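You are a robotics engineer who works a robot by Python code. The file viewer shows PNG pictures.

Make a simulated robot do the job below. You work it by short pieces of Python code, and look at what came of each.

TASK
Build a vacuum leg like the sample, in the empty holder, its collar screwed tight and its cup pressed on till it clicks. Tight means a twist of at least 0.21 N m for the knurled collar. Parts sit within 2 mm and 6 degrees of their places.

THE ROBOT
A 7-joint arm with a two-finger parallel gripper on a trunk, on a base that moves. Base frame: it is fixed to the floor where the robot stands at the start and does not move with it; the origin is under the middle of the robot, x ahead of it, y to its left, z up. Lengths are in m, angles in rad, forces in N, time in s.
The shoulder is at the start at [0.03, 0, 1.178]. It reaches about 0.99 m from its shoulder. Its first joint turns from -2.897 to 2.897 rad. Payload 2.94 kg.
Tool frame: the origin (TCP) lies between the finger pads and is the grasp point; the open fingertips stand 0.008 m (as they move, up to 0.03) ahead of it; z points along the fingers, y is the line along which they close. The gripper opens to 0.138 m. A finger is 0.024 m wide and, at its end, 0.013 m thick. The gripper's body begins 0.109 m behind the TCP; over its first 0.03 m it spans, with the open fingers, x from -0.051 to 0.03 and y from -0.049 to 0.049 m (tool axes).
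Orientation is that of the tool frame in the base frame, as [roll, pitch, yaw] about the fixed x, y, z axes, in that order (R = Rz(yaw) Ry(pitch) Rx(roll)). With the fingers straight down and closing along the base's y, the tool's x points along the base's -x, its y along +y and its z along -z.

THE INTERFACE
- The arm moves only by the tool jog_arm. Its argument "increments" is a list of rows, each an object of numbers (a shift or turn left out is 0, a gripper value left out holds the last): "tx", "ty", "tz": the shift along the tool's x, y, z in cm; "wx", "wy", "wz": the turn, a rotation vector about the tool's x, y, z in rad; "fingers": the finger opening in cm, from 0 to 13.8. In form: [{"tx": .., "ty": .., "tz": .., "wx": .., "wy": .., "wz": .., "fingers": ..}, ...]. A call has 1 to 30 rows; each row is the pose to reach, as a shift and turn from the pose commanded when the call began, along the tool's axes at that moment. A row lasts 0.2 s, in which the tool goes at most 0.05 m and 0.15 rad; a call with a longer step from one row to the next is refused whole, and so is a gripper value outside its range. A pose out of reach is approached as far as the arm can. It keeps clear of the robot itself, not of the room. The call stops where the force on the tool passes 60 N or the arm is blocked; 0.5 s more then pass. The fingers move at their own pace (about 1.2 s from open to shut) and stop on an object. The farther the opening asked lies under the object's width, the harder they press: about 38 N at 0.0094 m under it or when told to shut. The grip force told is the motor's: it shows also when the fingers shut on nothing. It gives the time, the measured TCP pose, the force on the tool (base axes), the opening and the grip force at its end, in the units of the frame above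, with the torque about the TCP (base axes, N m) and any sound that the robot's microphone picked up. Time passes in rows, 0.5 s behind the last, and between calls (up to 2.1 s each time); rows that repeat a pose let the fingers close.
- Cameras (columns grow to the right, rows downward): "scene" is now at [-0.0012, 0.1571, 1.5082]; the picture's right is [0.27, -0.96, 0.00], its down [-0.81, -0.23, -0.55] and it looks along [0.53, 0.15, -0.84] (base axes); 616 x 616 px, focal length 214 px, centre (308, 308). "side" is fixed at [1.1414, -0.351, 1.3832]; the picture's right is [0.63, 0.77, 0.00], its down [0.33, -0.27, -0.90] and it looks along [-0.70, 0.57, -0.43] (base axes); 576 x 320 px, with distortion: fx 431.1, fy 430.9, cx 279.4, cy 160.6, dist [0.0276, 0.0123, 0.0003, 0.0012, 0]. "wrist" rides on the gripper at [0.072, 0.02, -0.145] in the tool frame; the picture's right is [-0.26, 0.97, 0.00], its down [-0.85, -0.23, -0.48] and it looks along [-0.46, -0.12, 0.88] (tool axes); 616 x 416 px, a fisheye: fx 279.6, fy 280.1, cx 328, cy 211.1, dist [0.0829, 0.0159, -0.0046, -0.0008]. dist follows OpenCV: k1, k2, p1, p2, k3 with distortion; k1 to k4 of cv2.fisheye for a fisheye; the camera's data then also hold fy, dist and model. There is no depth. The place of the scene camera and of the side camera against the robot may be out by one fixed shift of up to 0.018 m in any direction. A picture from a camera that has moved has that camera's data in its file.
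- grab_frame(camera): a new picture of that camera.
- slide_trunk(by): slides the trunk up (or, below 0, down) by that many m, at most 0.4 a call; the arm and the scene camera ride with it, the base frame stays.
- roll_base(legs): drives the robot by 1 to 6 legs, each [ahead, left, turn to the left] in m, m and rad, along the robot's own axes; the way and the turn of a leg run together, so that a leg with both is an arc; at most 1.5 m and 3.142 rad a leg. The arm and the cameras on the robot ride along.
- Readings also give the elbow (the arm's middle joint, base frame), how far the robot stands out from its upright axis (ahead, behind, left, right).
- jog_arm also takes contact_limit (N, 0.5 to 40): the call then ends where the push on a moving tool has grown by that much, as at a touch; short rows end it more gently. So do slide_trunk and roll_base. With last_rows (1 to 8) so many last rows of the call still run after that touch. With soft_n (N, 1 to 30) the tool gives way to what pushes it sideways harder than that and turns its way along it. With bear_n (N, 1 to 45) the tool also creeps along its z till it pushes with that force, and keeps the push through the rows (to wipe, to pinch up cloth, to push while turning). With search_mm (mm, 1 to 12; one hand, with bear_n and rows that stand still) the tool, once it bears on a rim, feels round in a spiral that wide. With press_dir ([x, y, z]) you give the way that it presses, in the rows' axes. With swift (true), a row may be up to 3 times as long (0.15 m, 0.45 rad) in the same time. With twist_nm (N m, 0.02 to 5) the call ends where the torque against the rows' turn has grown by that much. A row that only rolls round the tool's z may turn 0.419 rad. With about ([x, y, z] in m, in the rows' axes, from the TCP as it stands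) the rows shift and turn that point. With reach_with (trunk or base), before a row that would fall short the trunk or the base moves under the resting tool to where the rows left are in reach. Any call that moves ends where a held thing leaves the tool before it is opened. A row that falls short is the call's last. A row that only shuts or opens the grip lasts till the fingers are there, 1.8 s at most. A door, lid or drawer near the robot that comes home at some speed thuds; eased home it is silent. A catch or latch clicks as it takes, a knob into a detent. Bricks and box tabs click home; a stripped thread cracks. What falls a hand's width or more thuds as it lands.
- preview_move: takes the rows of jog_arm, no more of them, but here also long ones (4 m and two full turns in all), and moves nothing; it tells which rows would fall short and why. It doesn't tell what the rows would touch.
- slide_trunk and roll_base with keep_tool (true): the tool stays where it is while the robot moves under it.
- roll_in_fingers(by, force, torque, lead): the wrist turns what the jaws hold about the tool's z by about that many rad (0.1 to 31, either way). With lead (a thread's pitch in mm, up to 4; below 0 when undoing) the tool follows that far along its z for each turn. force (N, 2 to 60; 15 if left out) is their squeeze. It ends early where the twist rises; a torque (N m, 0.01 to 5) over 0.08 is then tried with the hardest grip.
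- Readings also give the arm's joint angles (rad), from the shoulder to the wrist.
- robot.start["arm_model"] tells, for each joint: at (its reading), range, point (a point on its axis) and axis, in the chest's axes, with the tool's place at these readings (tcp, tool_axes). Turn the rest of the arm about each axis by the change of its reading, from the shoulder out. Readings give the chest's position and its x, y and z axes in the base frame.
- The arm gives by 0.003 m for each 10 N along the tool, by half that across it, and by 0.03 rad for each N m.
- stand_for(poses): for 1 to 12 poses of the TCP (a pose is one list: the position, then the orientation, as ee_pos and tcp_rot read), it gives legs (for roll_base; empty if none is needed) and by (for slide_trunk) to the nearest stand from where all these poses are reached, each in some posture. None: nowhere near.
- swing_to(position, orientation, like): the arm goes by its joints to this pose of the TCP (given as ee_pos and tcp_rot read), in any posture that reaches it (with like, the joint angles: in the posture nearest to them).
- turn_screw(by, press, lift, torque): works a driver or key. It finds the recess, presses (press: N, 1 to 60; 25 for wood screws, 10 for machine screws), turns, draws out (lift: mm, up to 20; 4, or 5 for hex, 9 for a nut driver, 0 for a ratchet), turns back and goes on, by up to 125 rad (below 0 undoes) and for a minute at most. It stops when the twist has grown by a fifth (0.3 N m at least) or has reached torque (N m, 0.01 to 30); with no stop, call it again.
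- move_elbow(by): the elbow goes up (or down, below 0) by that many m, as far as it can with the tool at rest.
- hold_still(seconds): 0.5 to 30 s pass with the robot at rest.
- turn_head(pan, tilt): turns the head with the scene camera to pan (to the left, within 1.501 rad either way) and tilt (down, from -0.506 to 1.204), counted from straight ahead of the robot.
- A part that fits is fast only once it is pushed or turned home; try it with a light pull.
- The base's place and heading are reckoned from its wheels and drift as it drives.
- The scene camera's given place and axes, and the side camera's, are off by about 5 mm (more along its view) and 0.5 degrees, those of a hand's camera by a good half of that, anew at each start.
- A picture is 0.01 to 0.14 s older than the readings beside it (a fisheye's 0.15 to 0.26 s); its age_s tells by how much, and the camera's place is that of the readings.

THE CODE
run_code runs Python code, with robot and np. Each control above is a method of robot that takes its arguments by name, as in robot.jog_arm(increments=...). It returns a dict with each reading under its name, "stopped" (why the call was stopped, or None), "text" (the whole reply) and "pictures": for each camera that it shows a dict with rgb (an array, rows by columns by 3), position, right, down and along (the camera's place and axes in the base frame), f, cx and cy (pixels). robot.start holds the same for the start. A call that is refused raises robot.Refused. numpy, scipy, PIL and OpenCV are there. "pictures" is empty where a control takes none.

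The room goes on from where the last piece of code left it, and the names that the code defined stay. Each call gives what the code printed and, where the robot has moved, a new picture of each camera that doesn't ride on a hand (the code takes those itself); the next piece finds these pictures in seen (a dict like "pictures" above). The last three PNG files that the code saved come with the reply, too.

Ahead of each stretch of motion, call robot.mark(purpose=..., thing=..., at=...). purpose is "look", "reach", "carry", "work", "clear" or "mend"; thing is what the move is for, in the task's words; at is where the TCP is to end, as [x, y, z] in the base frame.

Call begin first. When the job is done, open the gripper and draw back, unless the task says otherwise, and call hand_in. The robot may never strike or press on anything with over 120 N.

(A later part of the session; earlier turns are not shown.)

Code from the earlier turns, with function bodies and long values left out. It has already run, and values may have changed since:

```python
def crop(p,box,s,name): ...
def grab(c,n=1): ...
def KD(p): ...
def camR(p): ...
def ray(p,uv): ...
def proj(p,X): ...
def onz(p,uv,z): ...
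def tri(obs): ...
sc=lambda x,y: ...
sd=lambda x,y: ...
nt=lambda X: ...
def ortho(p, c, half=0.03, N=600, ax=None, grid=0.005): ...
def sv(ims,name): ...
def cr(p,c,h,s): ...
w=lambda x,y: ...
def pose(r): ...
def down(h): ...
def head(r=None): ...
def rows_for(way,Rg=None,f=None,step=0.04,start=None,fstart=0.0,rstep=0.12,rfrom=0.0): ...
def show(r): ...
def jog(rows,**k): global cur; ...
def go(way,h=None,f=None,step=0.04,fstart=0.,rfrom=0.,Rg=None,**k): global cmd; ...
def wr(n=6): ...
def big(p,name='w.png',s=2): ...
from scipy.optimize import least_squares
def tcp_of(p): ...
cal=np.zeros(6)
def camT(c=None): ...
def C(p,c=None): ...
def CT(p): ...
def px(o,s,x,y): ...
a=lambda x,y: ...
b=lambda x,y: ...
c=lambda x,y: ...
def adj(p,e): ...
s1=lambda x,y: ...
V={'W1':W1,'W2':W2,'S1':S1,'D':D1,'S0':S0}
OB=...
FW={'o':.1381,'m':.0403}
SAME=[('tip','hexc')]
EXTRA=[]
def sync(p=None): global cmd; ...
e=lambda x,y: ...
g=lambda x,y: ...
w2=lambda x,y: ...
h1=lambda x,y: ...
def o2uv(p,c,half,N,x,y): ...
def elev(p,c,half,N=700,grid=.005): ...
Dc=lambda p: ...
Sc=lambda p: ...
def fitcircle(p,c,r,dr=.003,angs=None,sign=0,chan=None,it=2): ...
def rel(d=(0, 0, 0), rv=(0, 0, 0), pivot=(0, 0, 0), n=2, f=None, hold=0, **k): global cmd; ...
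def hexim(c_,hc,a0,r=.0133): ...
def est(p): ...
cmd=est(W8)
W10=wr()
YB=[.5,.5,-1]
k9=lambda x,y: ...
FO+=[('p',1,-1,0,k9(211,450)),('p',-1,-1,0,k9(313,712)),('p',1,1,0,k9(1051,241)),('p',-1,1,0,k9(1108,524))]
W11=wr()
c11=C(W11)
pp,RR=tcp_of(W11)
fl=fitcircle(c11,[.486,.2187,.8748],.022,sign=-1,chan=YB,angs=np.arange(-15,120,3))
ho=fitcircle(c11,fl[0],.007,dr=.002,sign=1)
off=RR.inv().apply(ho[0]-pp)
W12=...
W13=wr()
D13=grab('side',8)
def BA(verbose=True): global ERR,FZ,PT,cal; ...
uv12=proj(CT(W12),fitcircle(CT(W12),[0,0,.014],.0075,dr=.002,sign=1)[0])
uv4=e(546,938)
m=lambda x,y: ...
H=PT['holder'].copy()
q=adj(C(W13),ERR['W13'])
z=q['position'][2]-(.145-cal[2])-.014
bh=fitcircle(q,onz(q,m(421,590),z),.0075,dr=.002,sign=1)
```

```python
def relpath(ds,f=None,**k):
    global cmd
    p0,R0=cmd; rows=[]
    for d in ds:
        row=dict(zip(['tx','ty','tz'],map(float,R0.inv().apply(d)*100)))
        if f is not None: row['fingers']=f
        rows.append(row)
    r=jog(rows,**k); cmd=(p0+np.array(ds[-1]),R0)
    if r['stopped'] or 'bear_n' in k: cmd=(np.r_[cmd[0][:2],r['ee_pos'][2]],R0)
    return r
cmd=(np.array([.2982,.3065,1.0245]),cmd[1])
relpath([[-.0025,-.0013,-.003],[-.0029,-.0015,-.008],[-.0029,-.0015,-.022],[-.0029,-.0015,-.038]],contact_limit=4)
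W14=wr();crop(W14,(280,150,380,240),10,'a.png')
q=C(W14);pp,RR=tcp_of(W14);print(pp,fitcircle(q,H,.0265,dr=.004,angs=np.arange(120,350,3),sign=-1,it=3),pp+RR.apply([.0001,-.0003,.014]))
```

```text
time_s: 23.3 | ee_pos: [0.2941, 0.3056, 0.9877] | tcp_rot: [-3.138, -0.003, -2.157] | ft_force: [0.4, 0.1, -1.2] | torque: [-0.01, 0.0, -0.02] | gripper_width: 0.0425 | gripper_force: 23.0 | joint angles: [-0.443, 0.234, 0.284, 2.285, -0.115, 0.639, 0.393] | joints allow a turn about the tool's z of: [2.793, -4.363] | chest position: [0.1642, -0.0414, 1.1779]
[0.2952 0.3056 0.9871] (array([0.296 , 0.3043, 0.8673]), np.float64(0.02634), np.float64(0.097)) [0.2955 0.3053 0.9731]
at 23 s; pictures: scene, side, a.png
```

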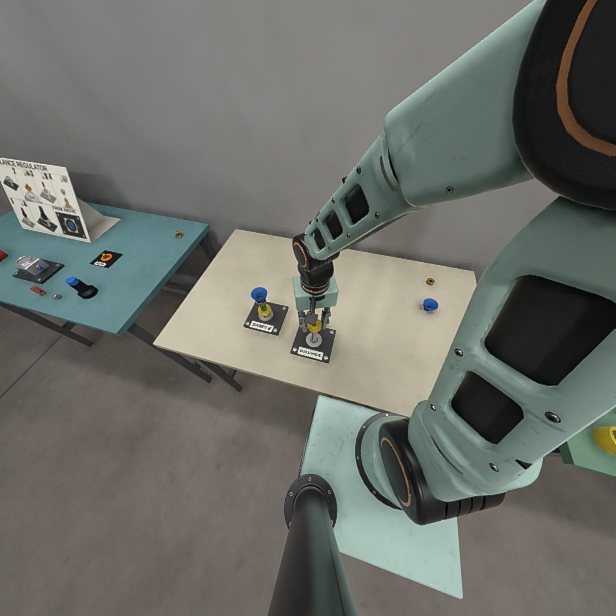

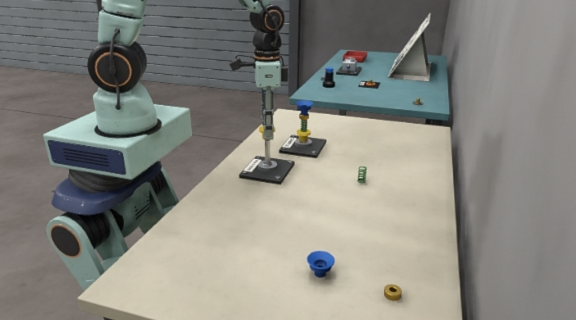

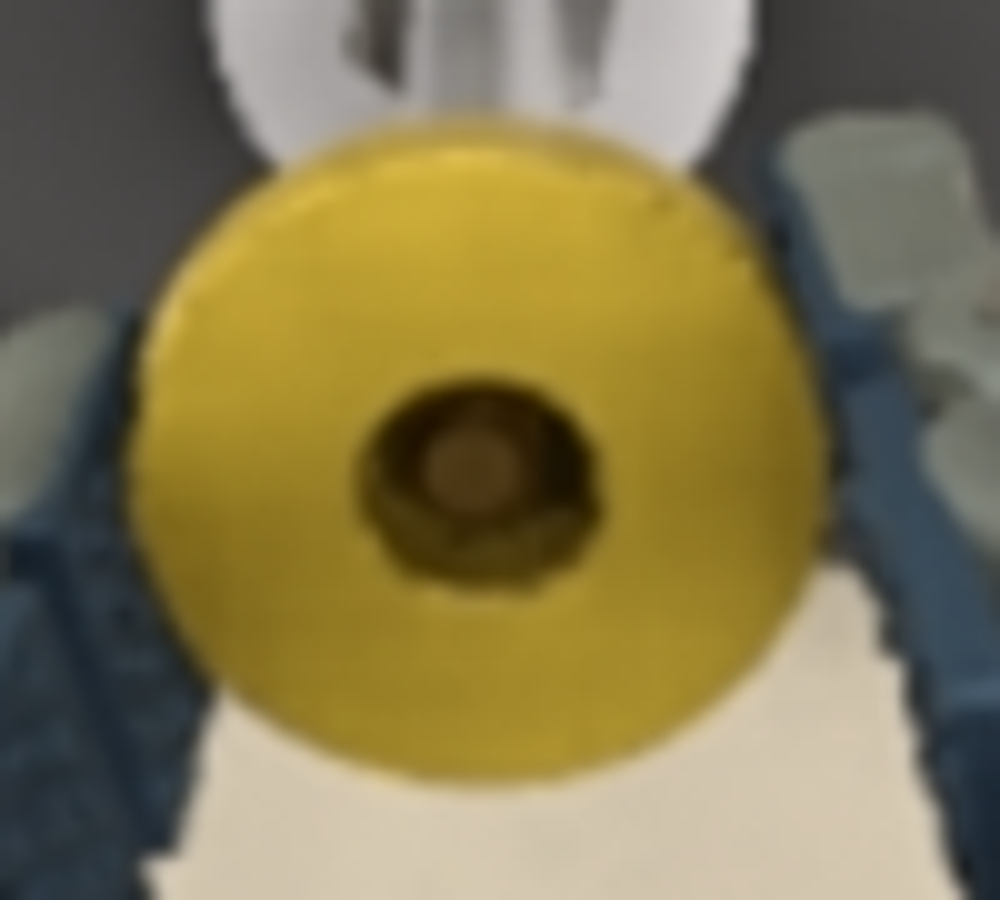

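```python
relpath([[.0003,-.0006,-.004],[.0003,-.0006,-.012],[.0003,-.0006,-.04],[.0003,-.0006,-.07],[.0003,-.0006,-.074],[.0003,-.0006,-.077],[.0003,-.0006,-.080],[.0003,-.0006,-.082]],contact_limit=5)
W15=wr();D15=grab('side',8);print(tcp_of(W15)[0])
sv([cr(W15,(328,215),70,6),elev(Dc(D15),[H[0],H[1],.93],.084,840)],'a.png')
```

```text
time_s: 27.1 | ee_pos: [0.295, 0.304, 0.9147] | tcp_rot: [-3.138, -0.002, -2.157] | ft_force: [0.7, -0.9, -0.4] | torque: [-0.02, 0.0, -0.01] | gripper_width: 0.0425 | gripper_force: 22.9 | joint angles: [-0.51, 0.424, 0.211, 2.316, -0.222, 0.421, 0.487] | joints allow a turn about the tool's z of: [3.84, -4.363] | chest position: [0.1641, -0.0415, 1.1778] | stopped in row 6: the force on the tool changed by as much as was asked; the commanded pose now lies on the row's line, as far along as the tool got
[0.2958 0.3052 0.914 ]
crop origin 258 145 scale 6
at 27 s; pictures: scene, side, a.png
```

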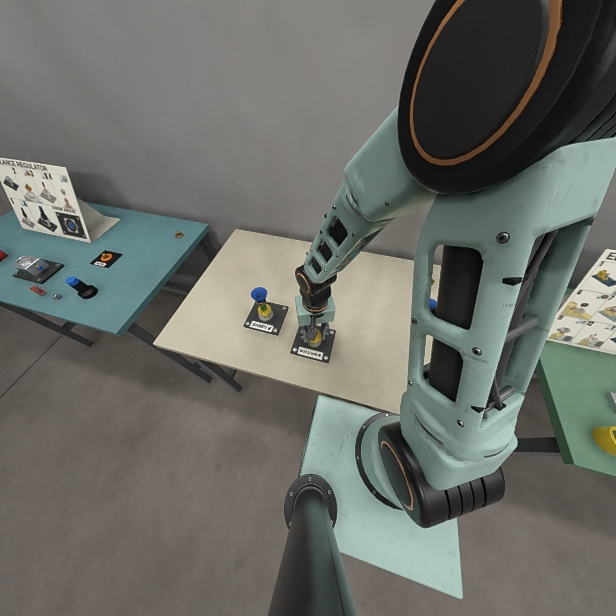

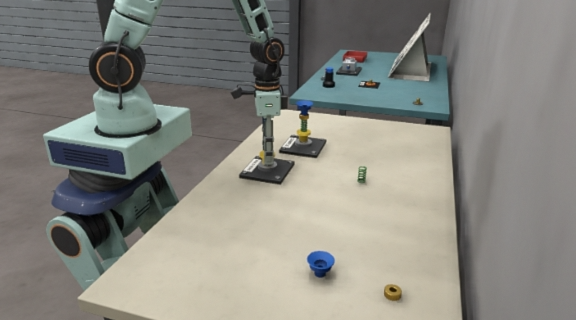

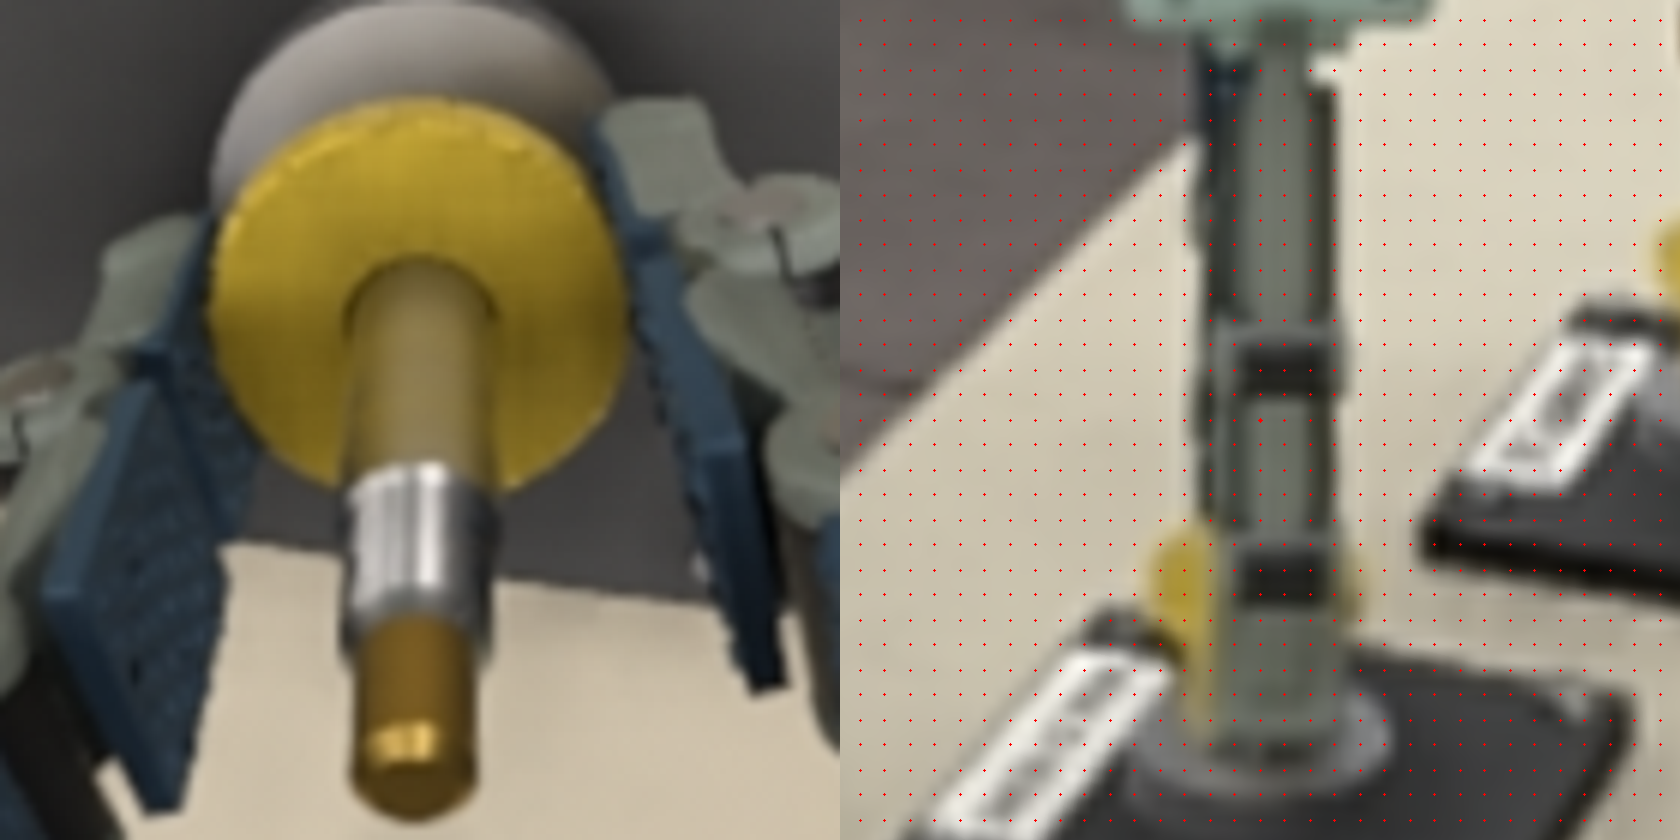

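```python
A=lambda k:adj(C(V[k]) if k[0]=='W' else V[k],ERR[k])
st=tri([(A('W1'),w(1456,420)),(A('W5'),w2(632,669)),(A('D'),sd(713,438)),(A('S1'),s1(474,108))]);print(st)
sb=tri([(A('W1'),w(1423,405)),(A('W5'),w2(634,634)),(A('D'),sd(708,510)),(A('S1'),s1(471,146))]);print(sb)
SP=(st[0]+sb[0])/2
cmd=est(W15)
robot.mark(purpose='clear',thing='yellow bush',at=[0.2955,0.305,1.02])
jog([{'fingers':5.6}])
robot.mark(purpose='reach',thing='green spring',at=[float(SP[0]),float(SP[1]),0.888])
p0,R0=cmd
rows=rows_for([[0.2955,0.3048,1.06],[SP[0],SP[1],1.02],[SP[0],SP[1],0.935]],down(56.5),None,0.045,cmd)
for i,rw in enumerate(rows):
    if i>=len(rows)*.45: rw['fingers']=3.8
jog(rows);cmd=(np.array([SP[0],SP[1],.935]),down(56.5))
W16=wr();print(tcp_of(W16)[0]);big(W16);crop(W16,(280,130,380,230),10,'a.png')
```

```text
(array([0.5015, 0.4613, 0.8858]), [np.float64(0.0012), np.float64(0.0027), np.float64(0.0012), np.float64(0.003)])
(array([0.5027, 0.4618, 0.8464]), [np.float64(0.0018), np.float64(0.0022), np.float64(0.0017), np.float64(0.0024)])
time_s: 27.9 | ee_pos: [0.295, 0.3039, 0.9146] | tcp_rot: [-3.138, -0.002, -2.157] | ft_force: [-0.5, 0.0, 1.0] | mean force: [-0.07, -0.16, -0.12] | torque: [0.0, 0.01, -0.01] | gripper_width: 0.0561 | gripper_force: 0.0 | joint angles: [-0.51, 0.424, 0.211, 2.316, -0.222, 0.421, 0.487] | joints allow a turn about the tool's z of: [3.84, -4.363] | chest position: [0.1641, -0.0415, 1.1779]
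time_s: 31.0 | ee_pos: [0.5006, 0.4611, 0.9376] | tcp_rot: [-3.141, 0.001, -2.157] | ft_force: [-0.1, 0.2, -0.2] | torque: [0.0, -0.02, 0.0] | gripper_width: 0.038 | gripper_force: 0.1 | joint angles: [-0.323, 0.817, 0.18, 1.44, -0.169, 0.901, 0.133] | joints allow a turn about the tool's z of: [3.491, -3.665] | chest position: [0.164, -0.0417, 1.1779]
[0.5013 0.4622 0.9379]
at 31 s; pictures: scene, side, w.png, a.png
```

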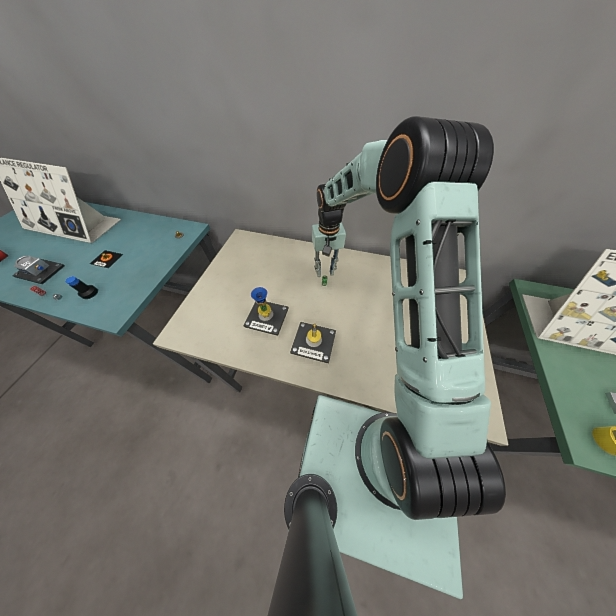

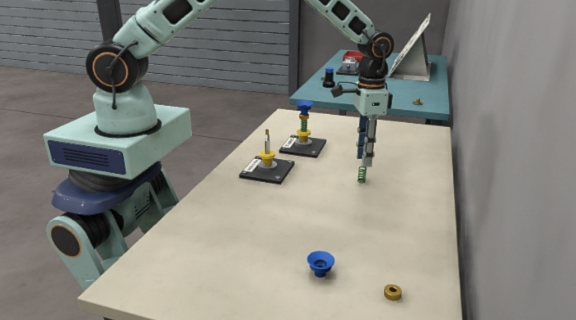

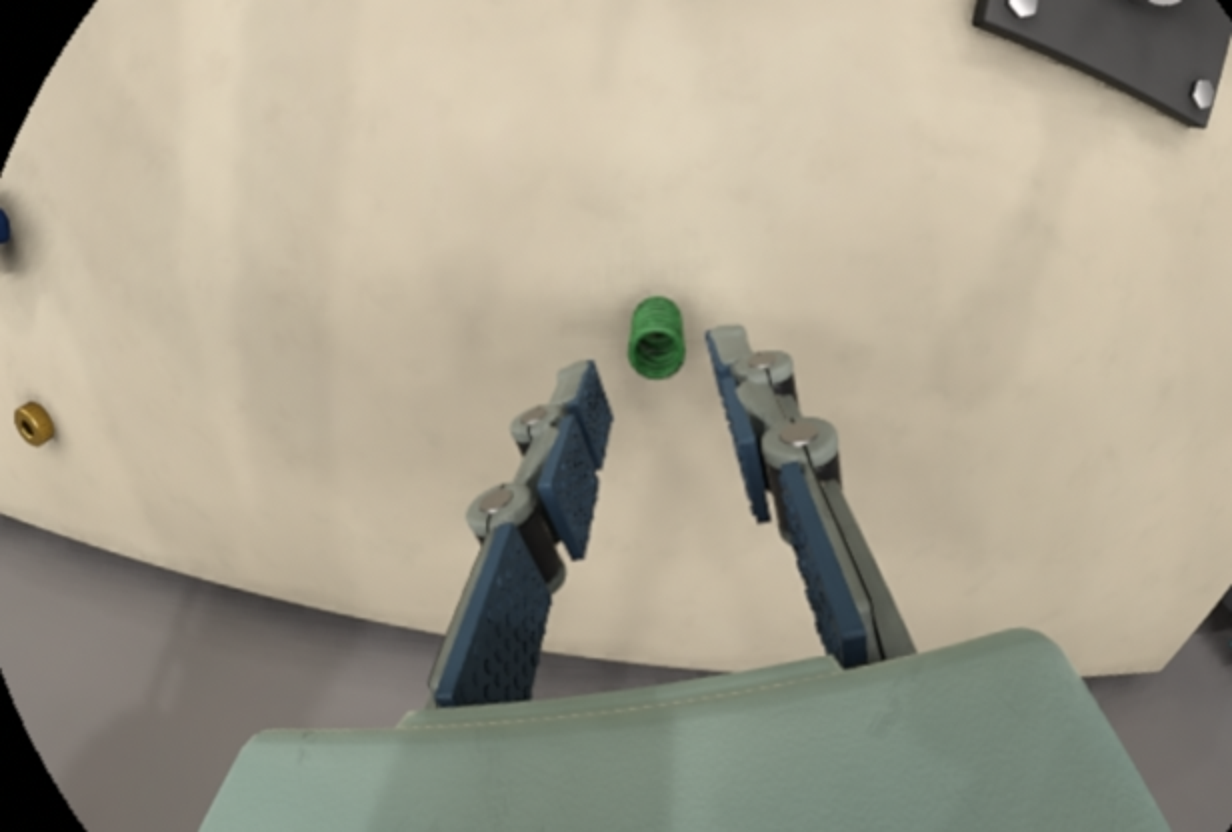

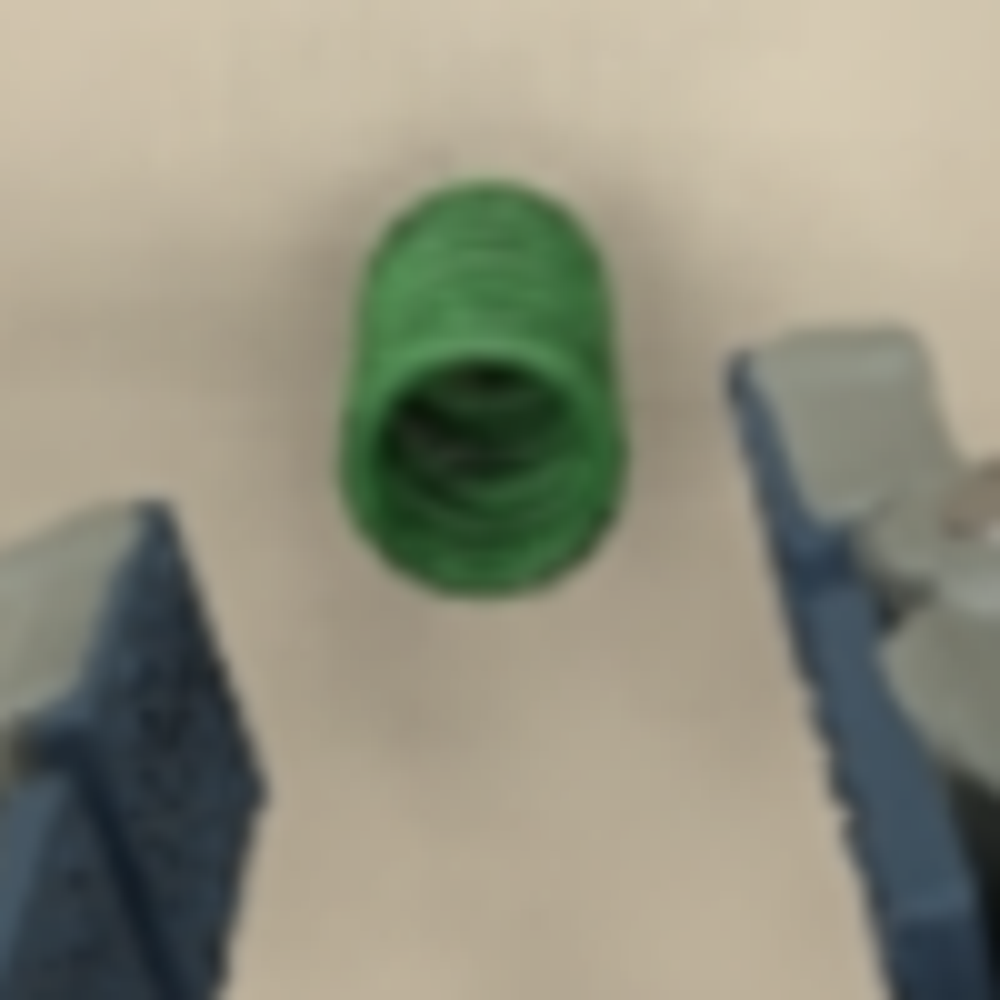

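```python
q=C(W16);GR=[-1,1,0]
tp_=fitcircle(q,onz(q,px((280,130),10,484,468),.887),.0107,dr=.002,sign=-1,chan=GR,angs=np.arange(-35,125,3))
bt_=fitcircle(q,[tp_[0][0],tp_[0][1],.8465],.0107,dr=.003,sign=-1,chan=GR,angs=np.arange(150,295,3));print(tp_,bt_)
SP=(tp_[0]+bt_[0])/2
assert np.linalg.norm((tp_[0]-bt_[0])[:2])<.002
sync(W16)
go([[SP[0],SP[1],0.888]],h=56.5,f=3.2,step=0.025)
W17=wr();q=C(W17);pp,RR=tcp_of(W17)
tp_=fitcircle(q,[pp[0],pp[1],.887],.0107,dr=.003,sign=-1,chan=GR,angs=np.arange(-30,120,3));off=RR.inv().apply(tp_[0]-pp);print(tp_,pp,off)
sv([cr(W17,(328,195),50,7)],'a.png')
if np.abs(off[:2]).max()<.002:
    jog([{'fingers':1.6}])
    W18=wr();sv([cr(W17,(328,195),50,7),cr(W18,(328,195),50,7)],'a.png')
```

```text
(array([0.5015, 0.4616, 0.887 ]), np.float64(0.01036), np.float64(0.11)) (array([0.5016, 0.4618, 0.8465]), np.float64(0.01043), np.float64(0.081))
time_s: 32.0 | ee_pos: [0.5018, 0.4592, 0.8863] | tcp_rot: [3.141, 0.0, -2.149] | ft_force: [0.4, -0.5, 0.6] | torque: [0.03, 0.0, -0.03] | gripper_width: 0.0322 | gripper_force: 0.2 | joint angles: [-0.328, 0.899, 0.166, 1.45, -0.183, 0.808, 0.131] | joints allow a turn about the tool's z of: [3.665, -3.665] | chest position: [0.1641, -0.0415, 1.1779]
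(array([0.5007, 0.4593, 0.887 ]), np.float64(0.01031), np.float64(0.108)) [0.5019 0.4587 0.8863] [ 0.0002  0.0014 -0.0007]
crop origin 278 145 scale 7
time_s: 32.8 | ee_pos: [0.5018, 0.4591, 0.8865] | tcp_rot: [3.135, 0.001, -2.148] | ft_force: [0.4, 0.3, 0.0] | mean force: [0.15, -0.02, 0.32] | torque: [0.02, -0.01, -0.02] | gripper_width: 0.022 | gripper_force: 19.5 | joint angles: [-0.321, 0.897, 0.173, 1.454, -0.178, 0.805, 0.124] | joints allow a turn about the tool's z of: [3.665, -3.665] | chest position: [0.1641, -0.0415, 1.1779]
crop origin 278 145 scale 7
crop origin 278 145 scale 7
at 33 s; pictures: scene, side, a.png
```

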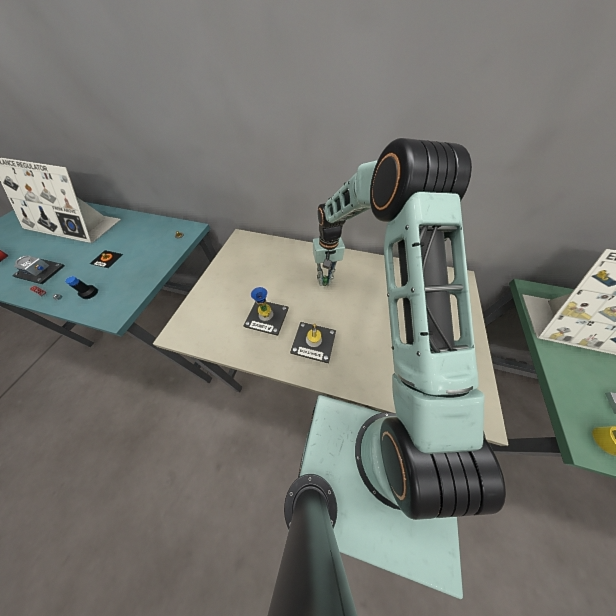

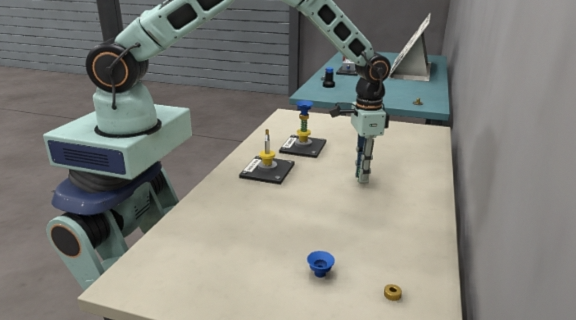

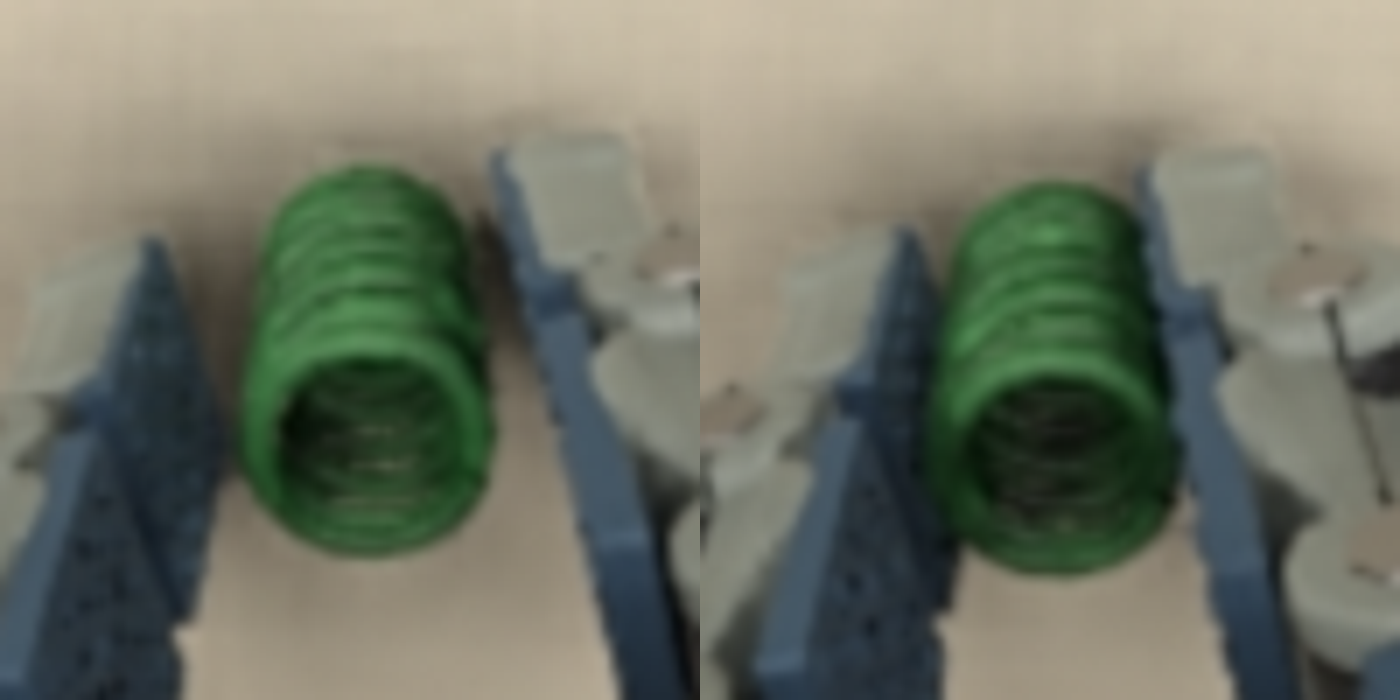

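```python
cmd=(np.array([.5017,.4603,.8868]),cmd[1])
robot.mark(purpose='carry',thing='green spring onto the stem',at=[0.295,0.304,0.942])
go([[cmd[0][0],cmd[0][1],1.03],[0.2948,0.304,1.07],[0.2948,0.304,1.025]],h=56.5,step=0.04)
W19=wr();D19=grab('side',8)
def ringrel(W,angs=np.arange(110,360,3)):
    q=C(W);pp,RR=tcp_of(W);rg=fitcircle(q,H,.0265,dr=.004,angs=angs,sign=-1,it=3);return rg
q=C(W19);pp,RR=tcp_of(W19);print(pp,RR.apply([0,0,1]))
print('ring',ringrel(W19,np.arange(150,300,3)))
print('bush',fitcircle(q,[H[0],H[1],.894],.022,dr=.004,angs=np.arange(130,320,3),sign=-1,chan=YB,it=3))
print('spring top',fitcircle(q,pp,.0104,dr=.003,sign=-1,chan=GR,angs=np.arange(-20,110,3)))
print('spring bot',fitcircle(q,pp-[0,0,.040],.0104,dr=.003,sign=-1,chan=GR,angs=np.arange(155,295,3)))
sv([cr(W19,(328,170),70,6),elev(Dc(D19),[H[0],H[1],.95],.084,840)],'a.png')
```

```text
time_s: 36.0 | ee_pos: [0.2991, 0.3025, 1.0233] | tcp_rot: [3.136, -0.003, -2.148] | ft_force: [0.5, 0.1, -0.4] | torque: [0.03, 0.0, -0.01] | gripper_width: 0.022 | gripper_force: 19.8 | joint angles: [-0.401, 0.147, 0.302, 2.258, -0.056, 0.744, 0.312] | joints allow a turn about the tool's z of: [2.618, -4.363] | chest position: [0.1641, -0.0415, 1.1779]
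[0.2997 0.304  1.0231] [-0.0055  0.0016 -1.    ]
ring (array([0.2972, 0.3049, 0.8673]), np.float64(0.02622), np.float64(0.09))
bush (array([0.2979, 0.3049, 0.894 ]), np.float64(0.02207), np.float64(0.098))
spring top (array([0.3008, 0.3058, 1.0231]), np.float64(0.01005), np.float64(0.119))
spring bot (array([0.3006, 0.3051, 0.9831]), np.float64(0.01043), np.float64(0.101))
crop origin 258 100 scale 6
at 36 s; pictures: scene, side, a.png
```

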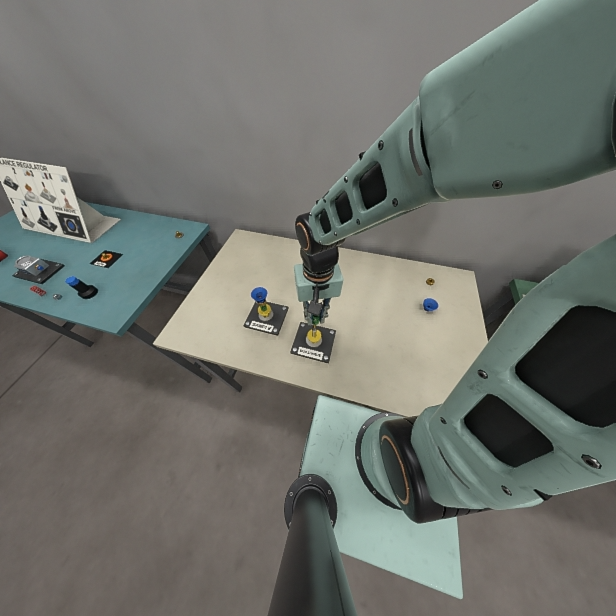

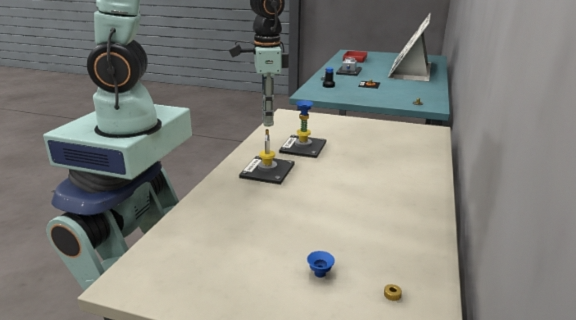

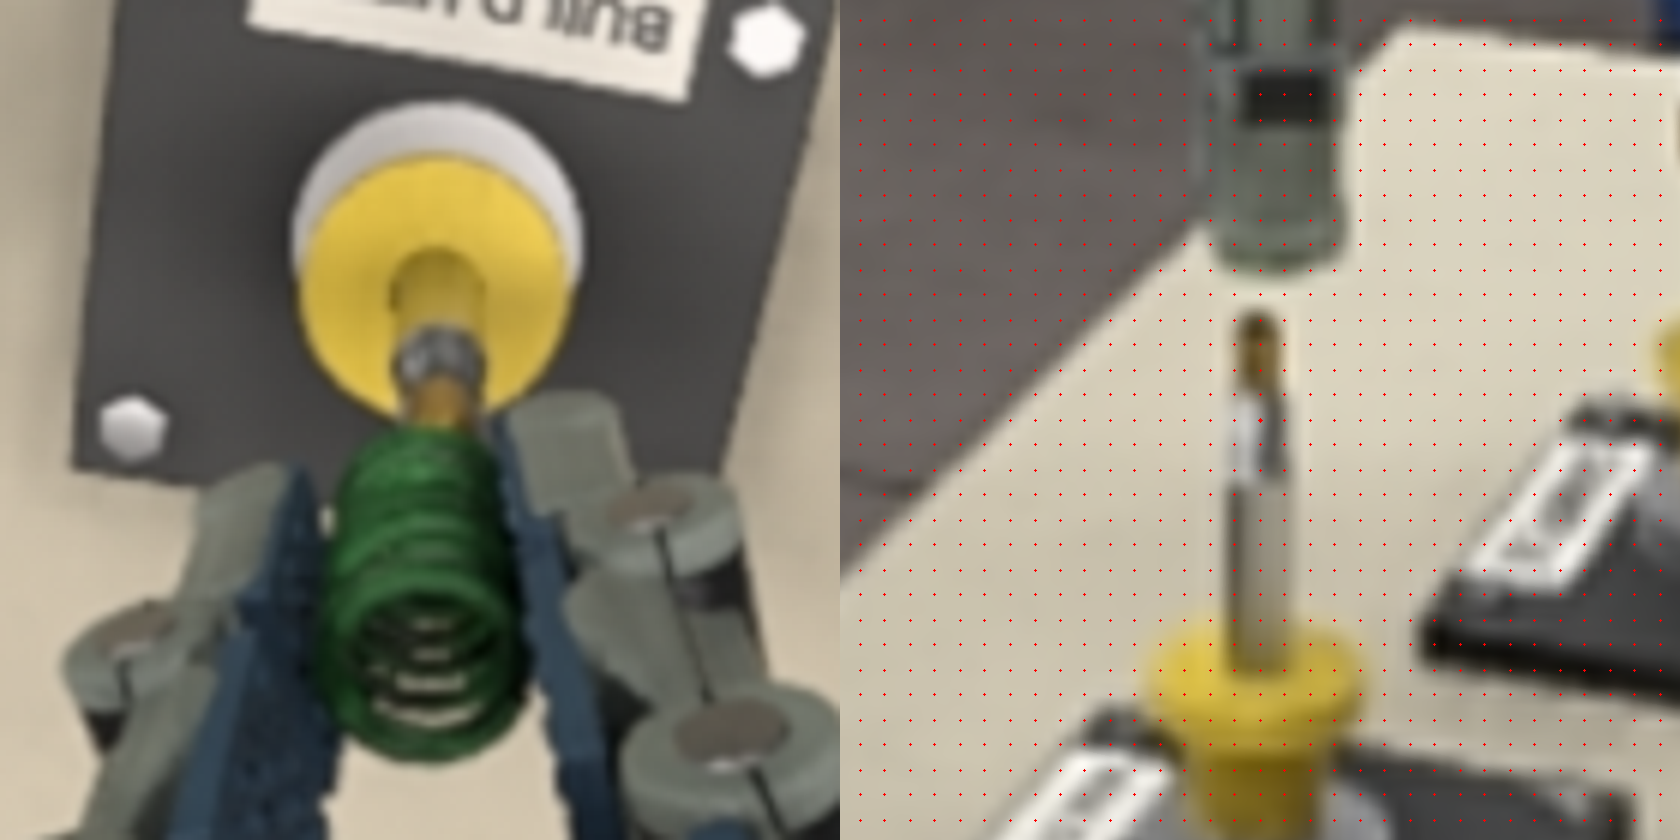

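```python
cmd=(np.array([.2985,.3038,1.0232]),cmd[1])
relpath([[-.003,-.0007,-.003],[-.0037,-.0009,-.008],[-.0037,-.0009,-.022],[-.0037,-.0009,-.037]],contact_limit=3)
W20=wr();q=C(W20);pp,RR=tcp_of(W20);print(pp,RR.apply([0,0,1]))
print('ring',ringrel(W20,np.arange(150,300,3)))
print('bush',fitcircle(q,[H[0],H[1],.894],.022,dr=.004,angs=np.arange(130,320,3),sign=-1,chan=YB,it=3))
print('spring top',fitcircle(q,pp,.0104,dr=.003,sign=-1,chan=GR,angs=np.arange(-20,110,3)))
print('spring bot',fitcircle(q,pp-[0,0,.040],.0104,dr=.003,sign=-1,chan=GR,angs=np.arange(155,295,3)))
crop(W20,(280,130,380,240),9,'a.png')
```

```text
time_s: 38.0 | ee_pos: [0.2927, 0.304, 0.9866] | tcp_rot: [3.136, -0.001, -2.148] | ft_force: [-0.1, 0.8, 0.1] | torque: [-0.02, 0.03, -0.03] | gripper_width: 0.022 | gripper_force: 19.3 | joint angles: [-0.429, 0.227, 0.293, 2.295, -0.103, 0.63, 0.37] | joints allow a turn about the tool's z of: [2.793, -4.363] | chest position: [0.1641, -0.0414, 1.1779]
[0.2938 0.3022 0.9872] [-0.0059  0.0018 -1.    ]
ring (array([0.296 , 0.3036, 0.8673]), np.float64(0.02649), np.float64(0.092))
bush (array([0.2964, 0.3035, 0.894 ]), np.float64(0.02229), np.float64(0.093))
spring top (array([0.2946, 0.3036, 0.9872]), np.float64(0.01046), np.float64(0.135))
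spring bot (array([0.2942, 0.3028, 0.9472]), np.float64(0.00951), np.float64(0.066))
at 38 s; pictures: scene, side, a.png
```

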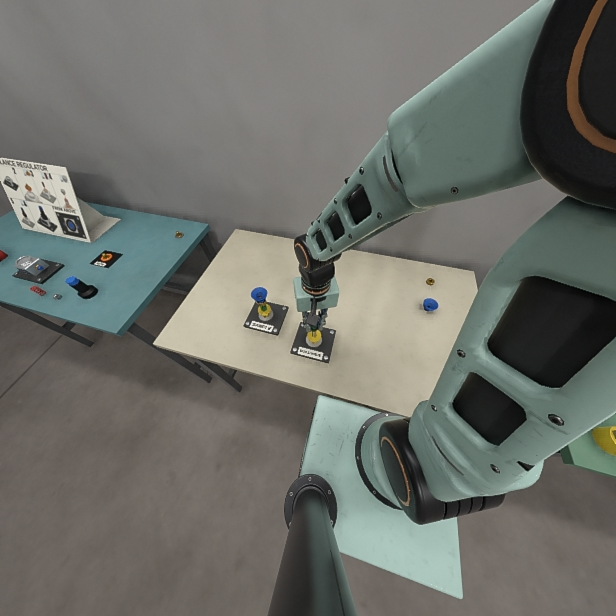

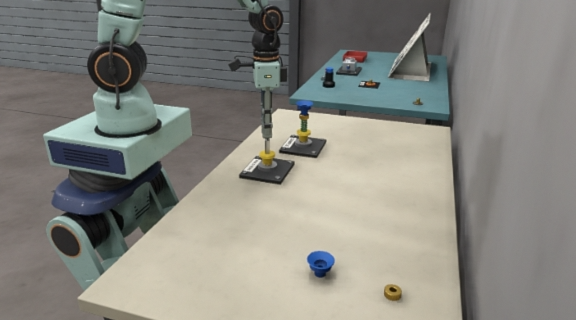

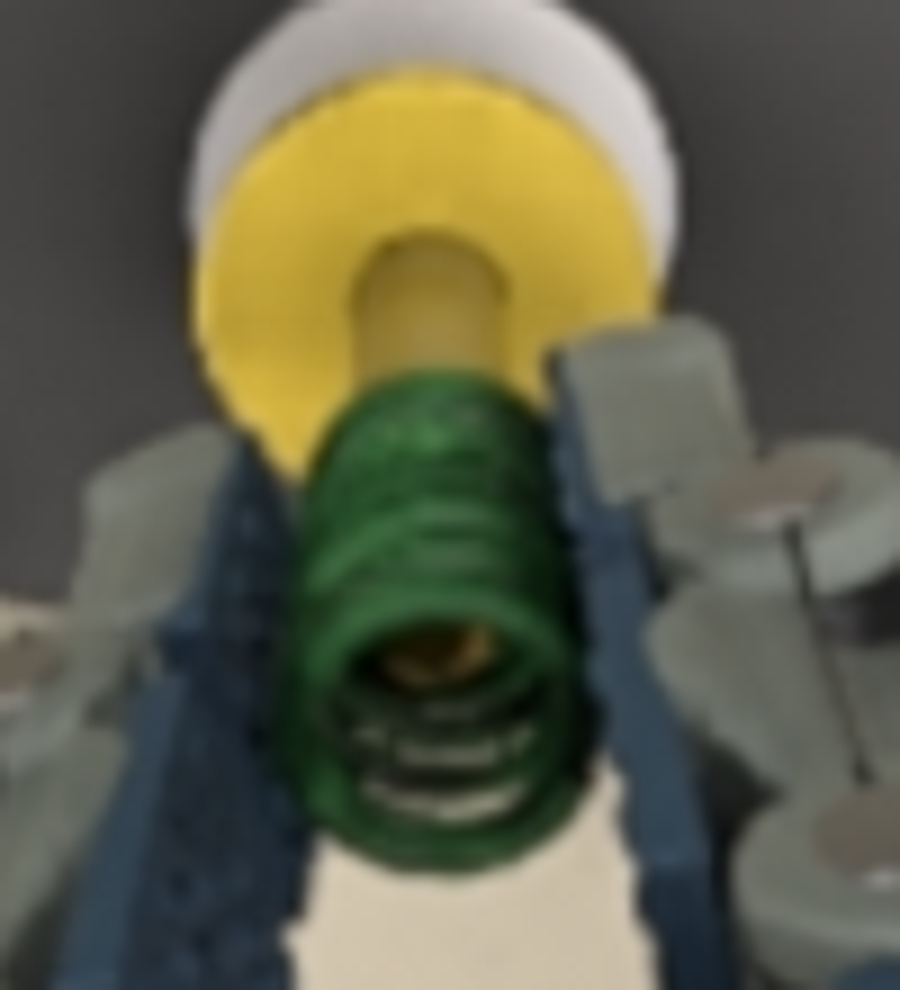

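```python
relpath([[.0007,-.0002,-z] for z in(.004,.012,.036,.040,.043,.046,.048)],contact_limit=3)
W21=wr();D21=grab('side',8);print(tcp_of(W21)[0])
sv([cr(W21,(328,200),60,7),elev(Dc(D21),[H[0],H[1],.93],.084,840)],'a.png')
```

```text
time_s: 40.9 | ee_pos: [0.2938, 0.3035, 0.9426] | tcp_rot: [3.136, -0.001, -2.148] | ft_force: [0.7, -0.4, -0.2] | torque: [0.0, -0.04, 0.0] | gripper_width: 0.022 | gripper_force: 19.6 | joint angles: [-0.468, 0.342, 0.255, 2.321, -0.171, 0.494, 0.431] | joints allow a turn about the tool's z of: [3.84, -4.363] | chest position: [0.1642, -0.0415, 1.1779] | stopped in row 7: the force on the tool changed by as much as was asked; the commanded pose now lies on the row's line, as far along as the tool got
[0.2935 0.3034 0.942 ]
crop origin 268 140 scale 7
at 41 s; pictures: scene, side, a.png
```

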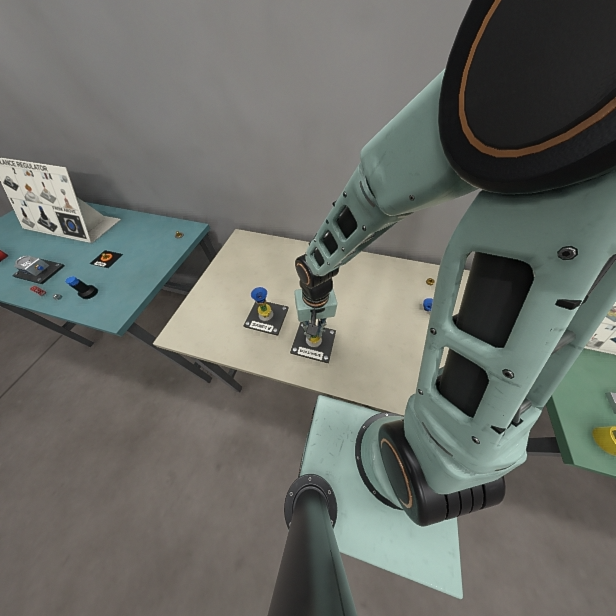

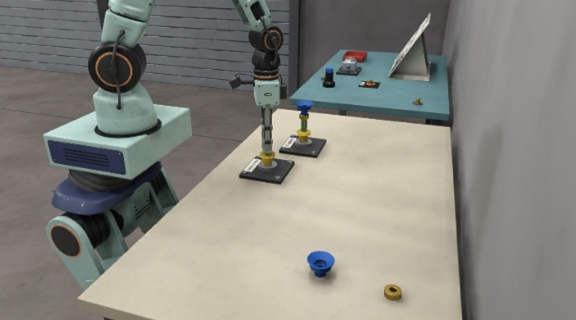

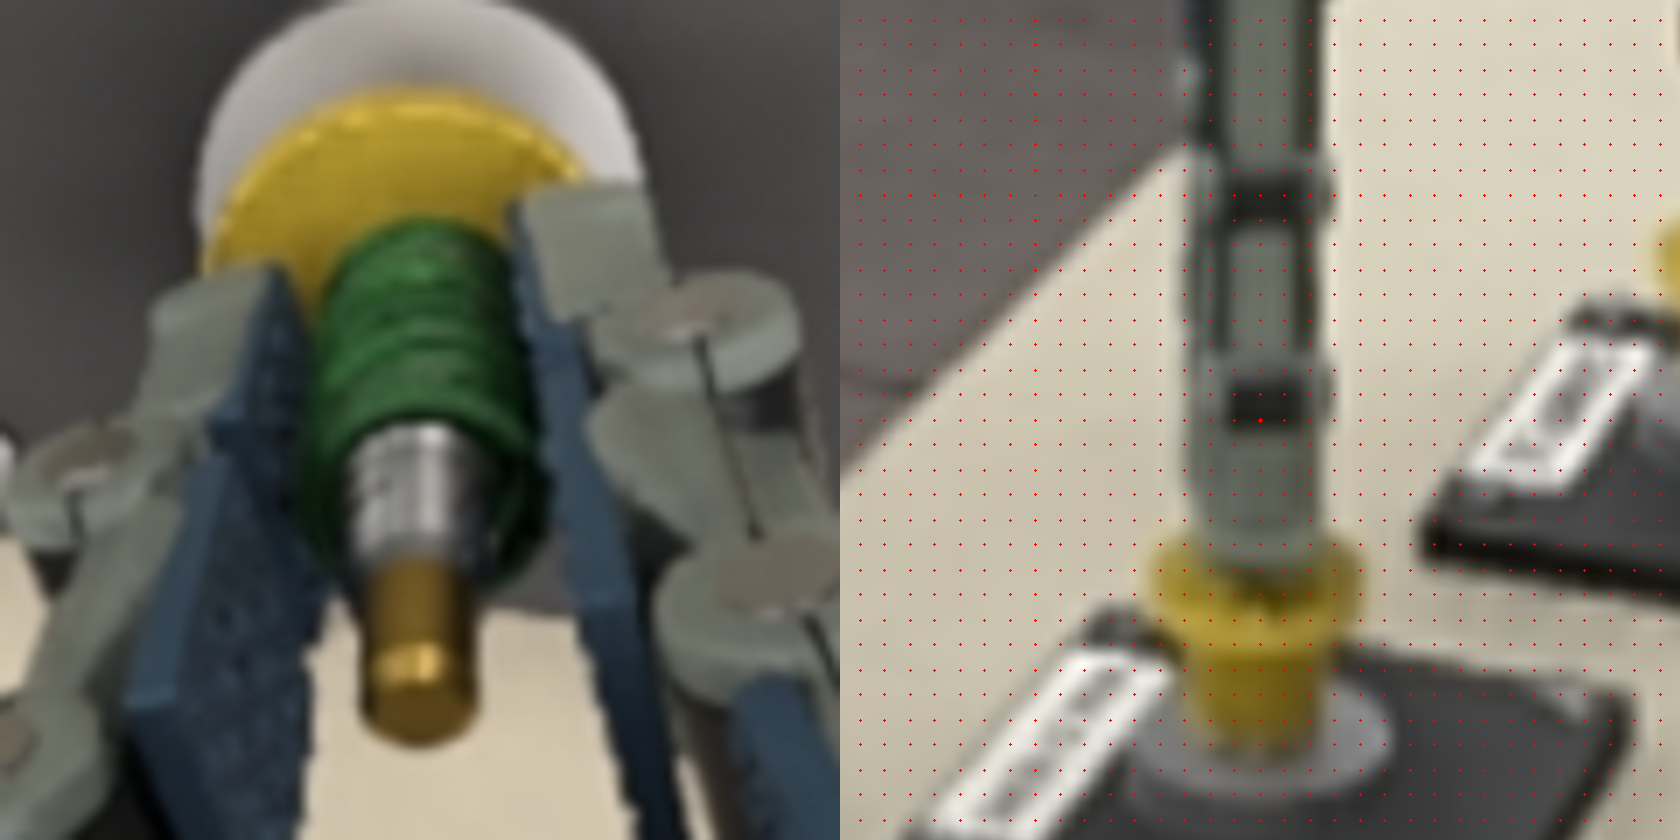

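```python
cmd=(est(W21)[0],tcp_of(W21)[1])
robot.mark(purpose='clear',thing='green spring',at=[0.294,0.3035,1.02])
jog([{'fingers':4.4}])
W22=wr()
CO=PT['collar']
robot.mark(purpose='reach',thing='knurled collar',at=[float(CO[0]),float(CO[1]),0.878])
way=[[0.294,0.3035,1.06],[CO[0],CO[1],1.0],[CO[0],CO[1],0.91]]
pv=robot.preview_move(increments=rows_for(way,down(50),None,0.045,cmd));print(pv['text'])
```

```text
time_s: 41.5 | ee_pos: [0.2926, 0.3024, 0.9426] | tcp_rot: [3.138, -0.001, -2.148] | ft_force: [0.6, 0.2, 0.4] | mean force: [0.33, 0.18, 0.05] | torque: [0.02, 0.0, 0.01] | gripper_width: 0.0439 | gripper_force: 0.1 | joint angles: [-0.469, 0.34, 0.257, 2.325, -0.171, 0.492, 0.433] | joints allow a turn about the tool's z of: [3.84, -4.363] | chest position: [0.1641, -0.0415, 1.1779]
every row is in reach
at 41 s; pictures: scene, side
```

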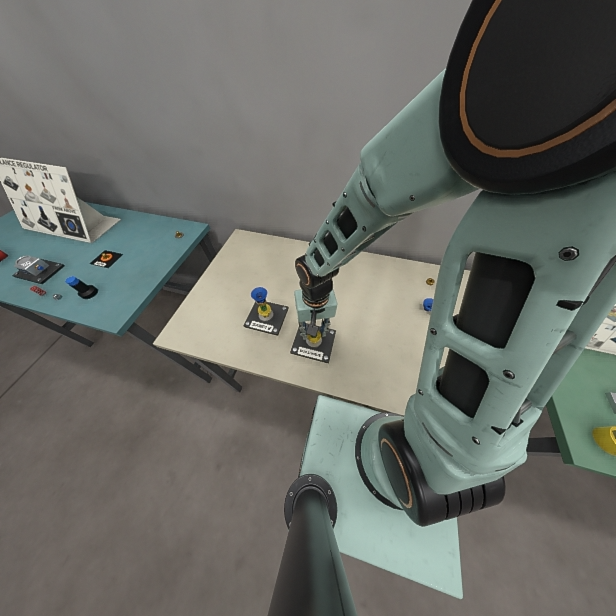

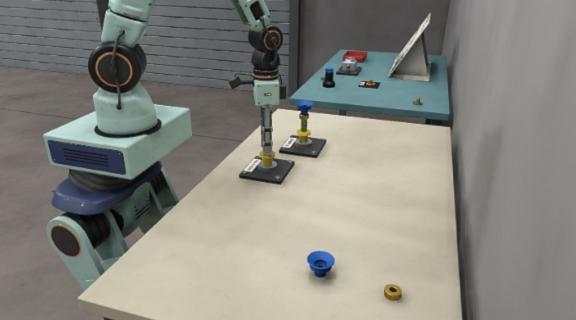

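```python
go(way,h=56.5,step=0.045)
W23=wr();print(tcp_of(W23)[0]);big(W23);sv([cr(W22,(328,200),50,8),cr(W23,(328,180),50,8)],'a.png')
D23=grab('side',8);sv([elev(Dc(D23),[H[0],H[1],.93],.07),elev(Dc(D23),[CO[0],CO[1],.88],.07)],'b.png')
```

```text
time_s: 46.1 | ee_pos: [0.8181, 0.1743, 0.9117] | tcp_rot: [-3.139, -0.002, -2.156] | ft_force: [-0.5, -0.5, 0.5] | torque: [0.01, -0.02, 0.0] | gripper_width: 0.0439 | gripper_force: 0.1 | joint angles: [0.264, 1.08, 0.024, 0.979, -0.031, 1.082, -0.661] | joints allow a turn about the tool's z of: [4.014, -2.618] | chest position: [0.1641, -0.0415, 1.1779]
[0.8183 0.1746 0.912 ]
crop origin 278 150 scale 8
crop origin 278 130 scale 8
at 46 s; pictures: scene, side, w.png, a.png, b.png
```

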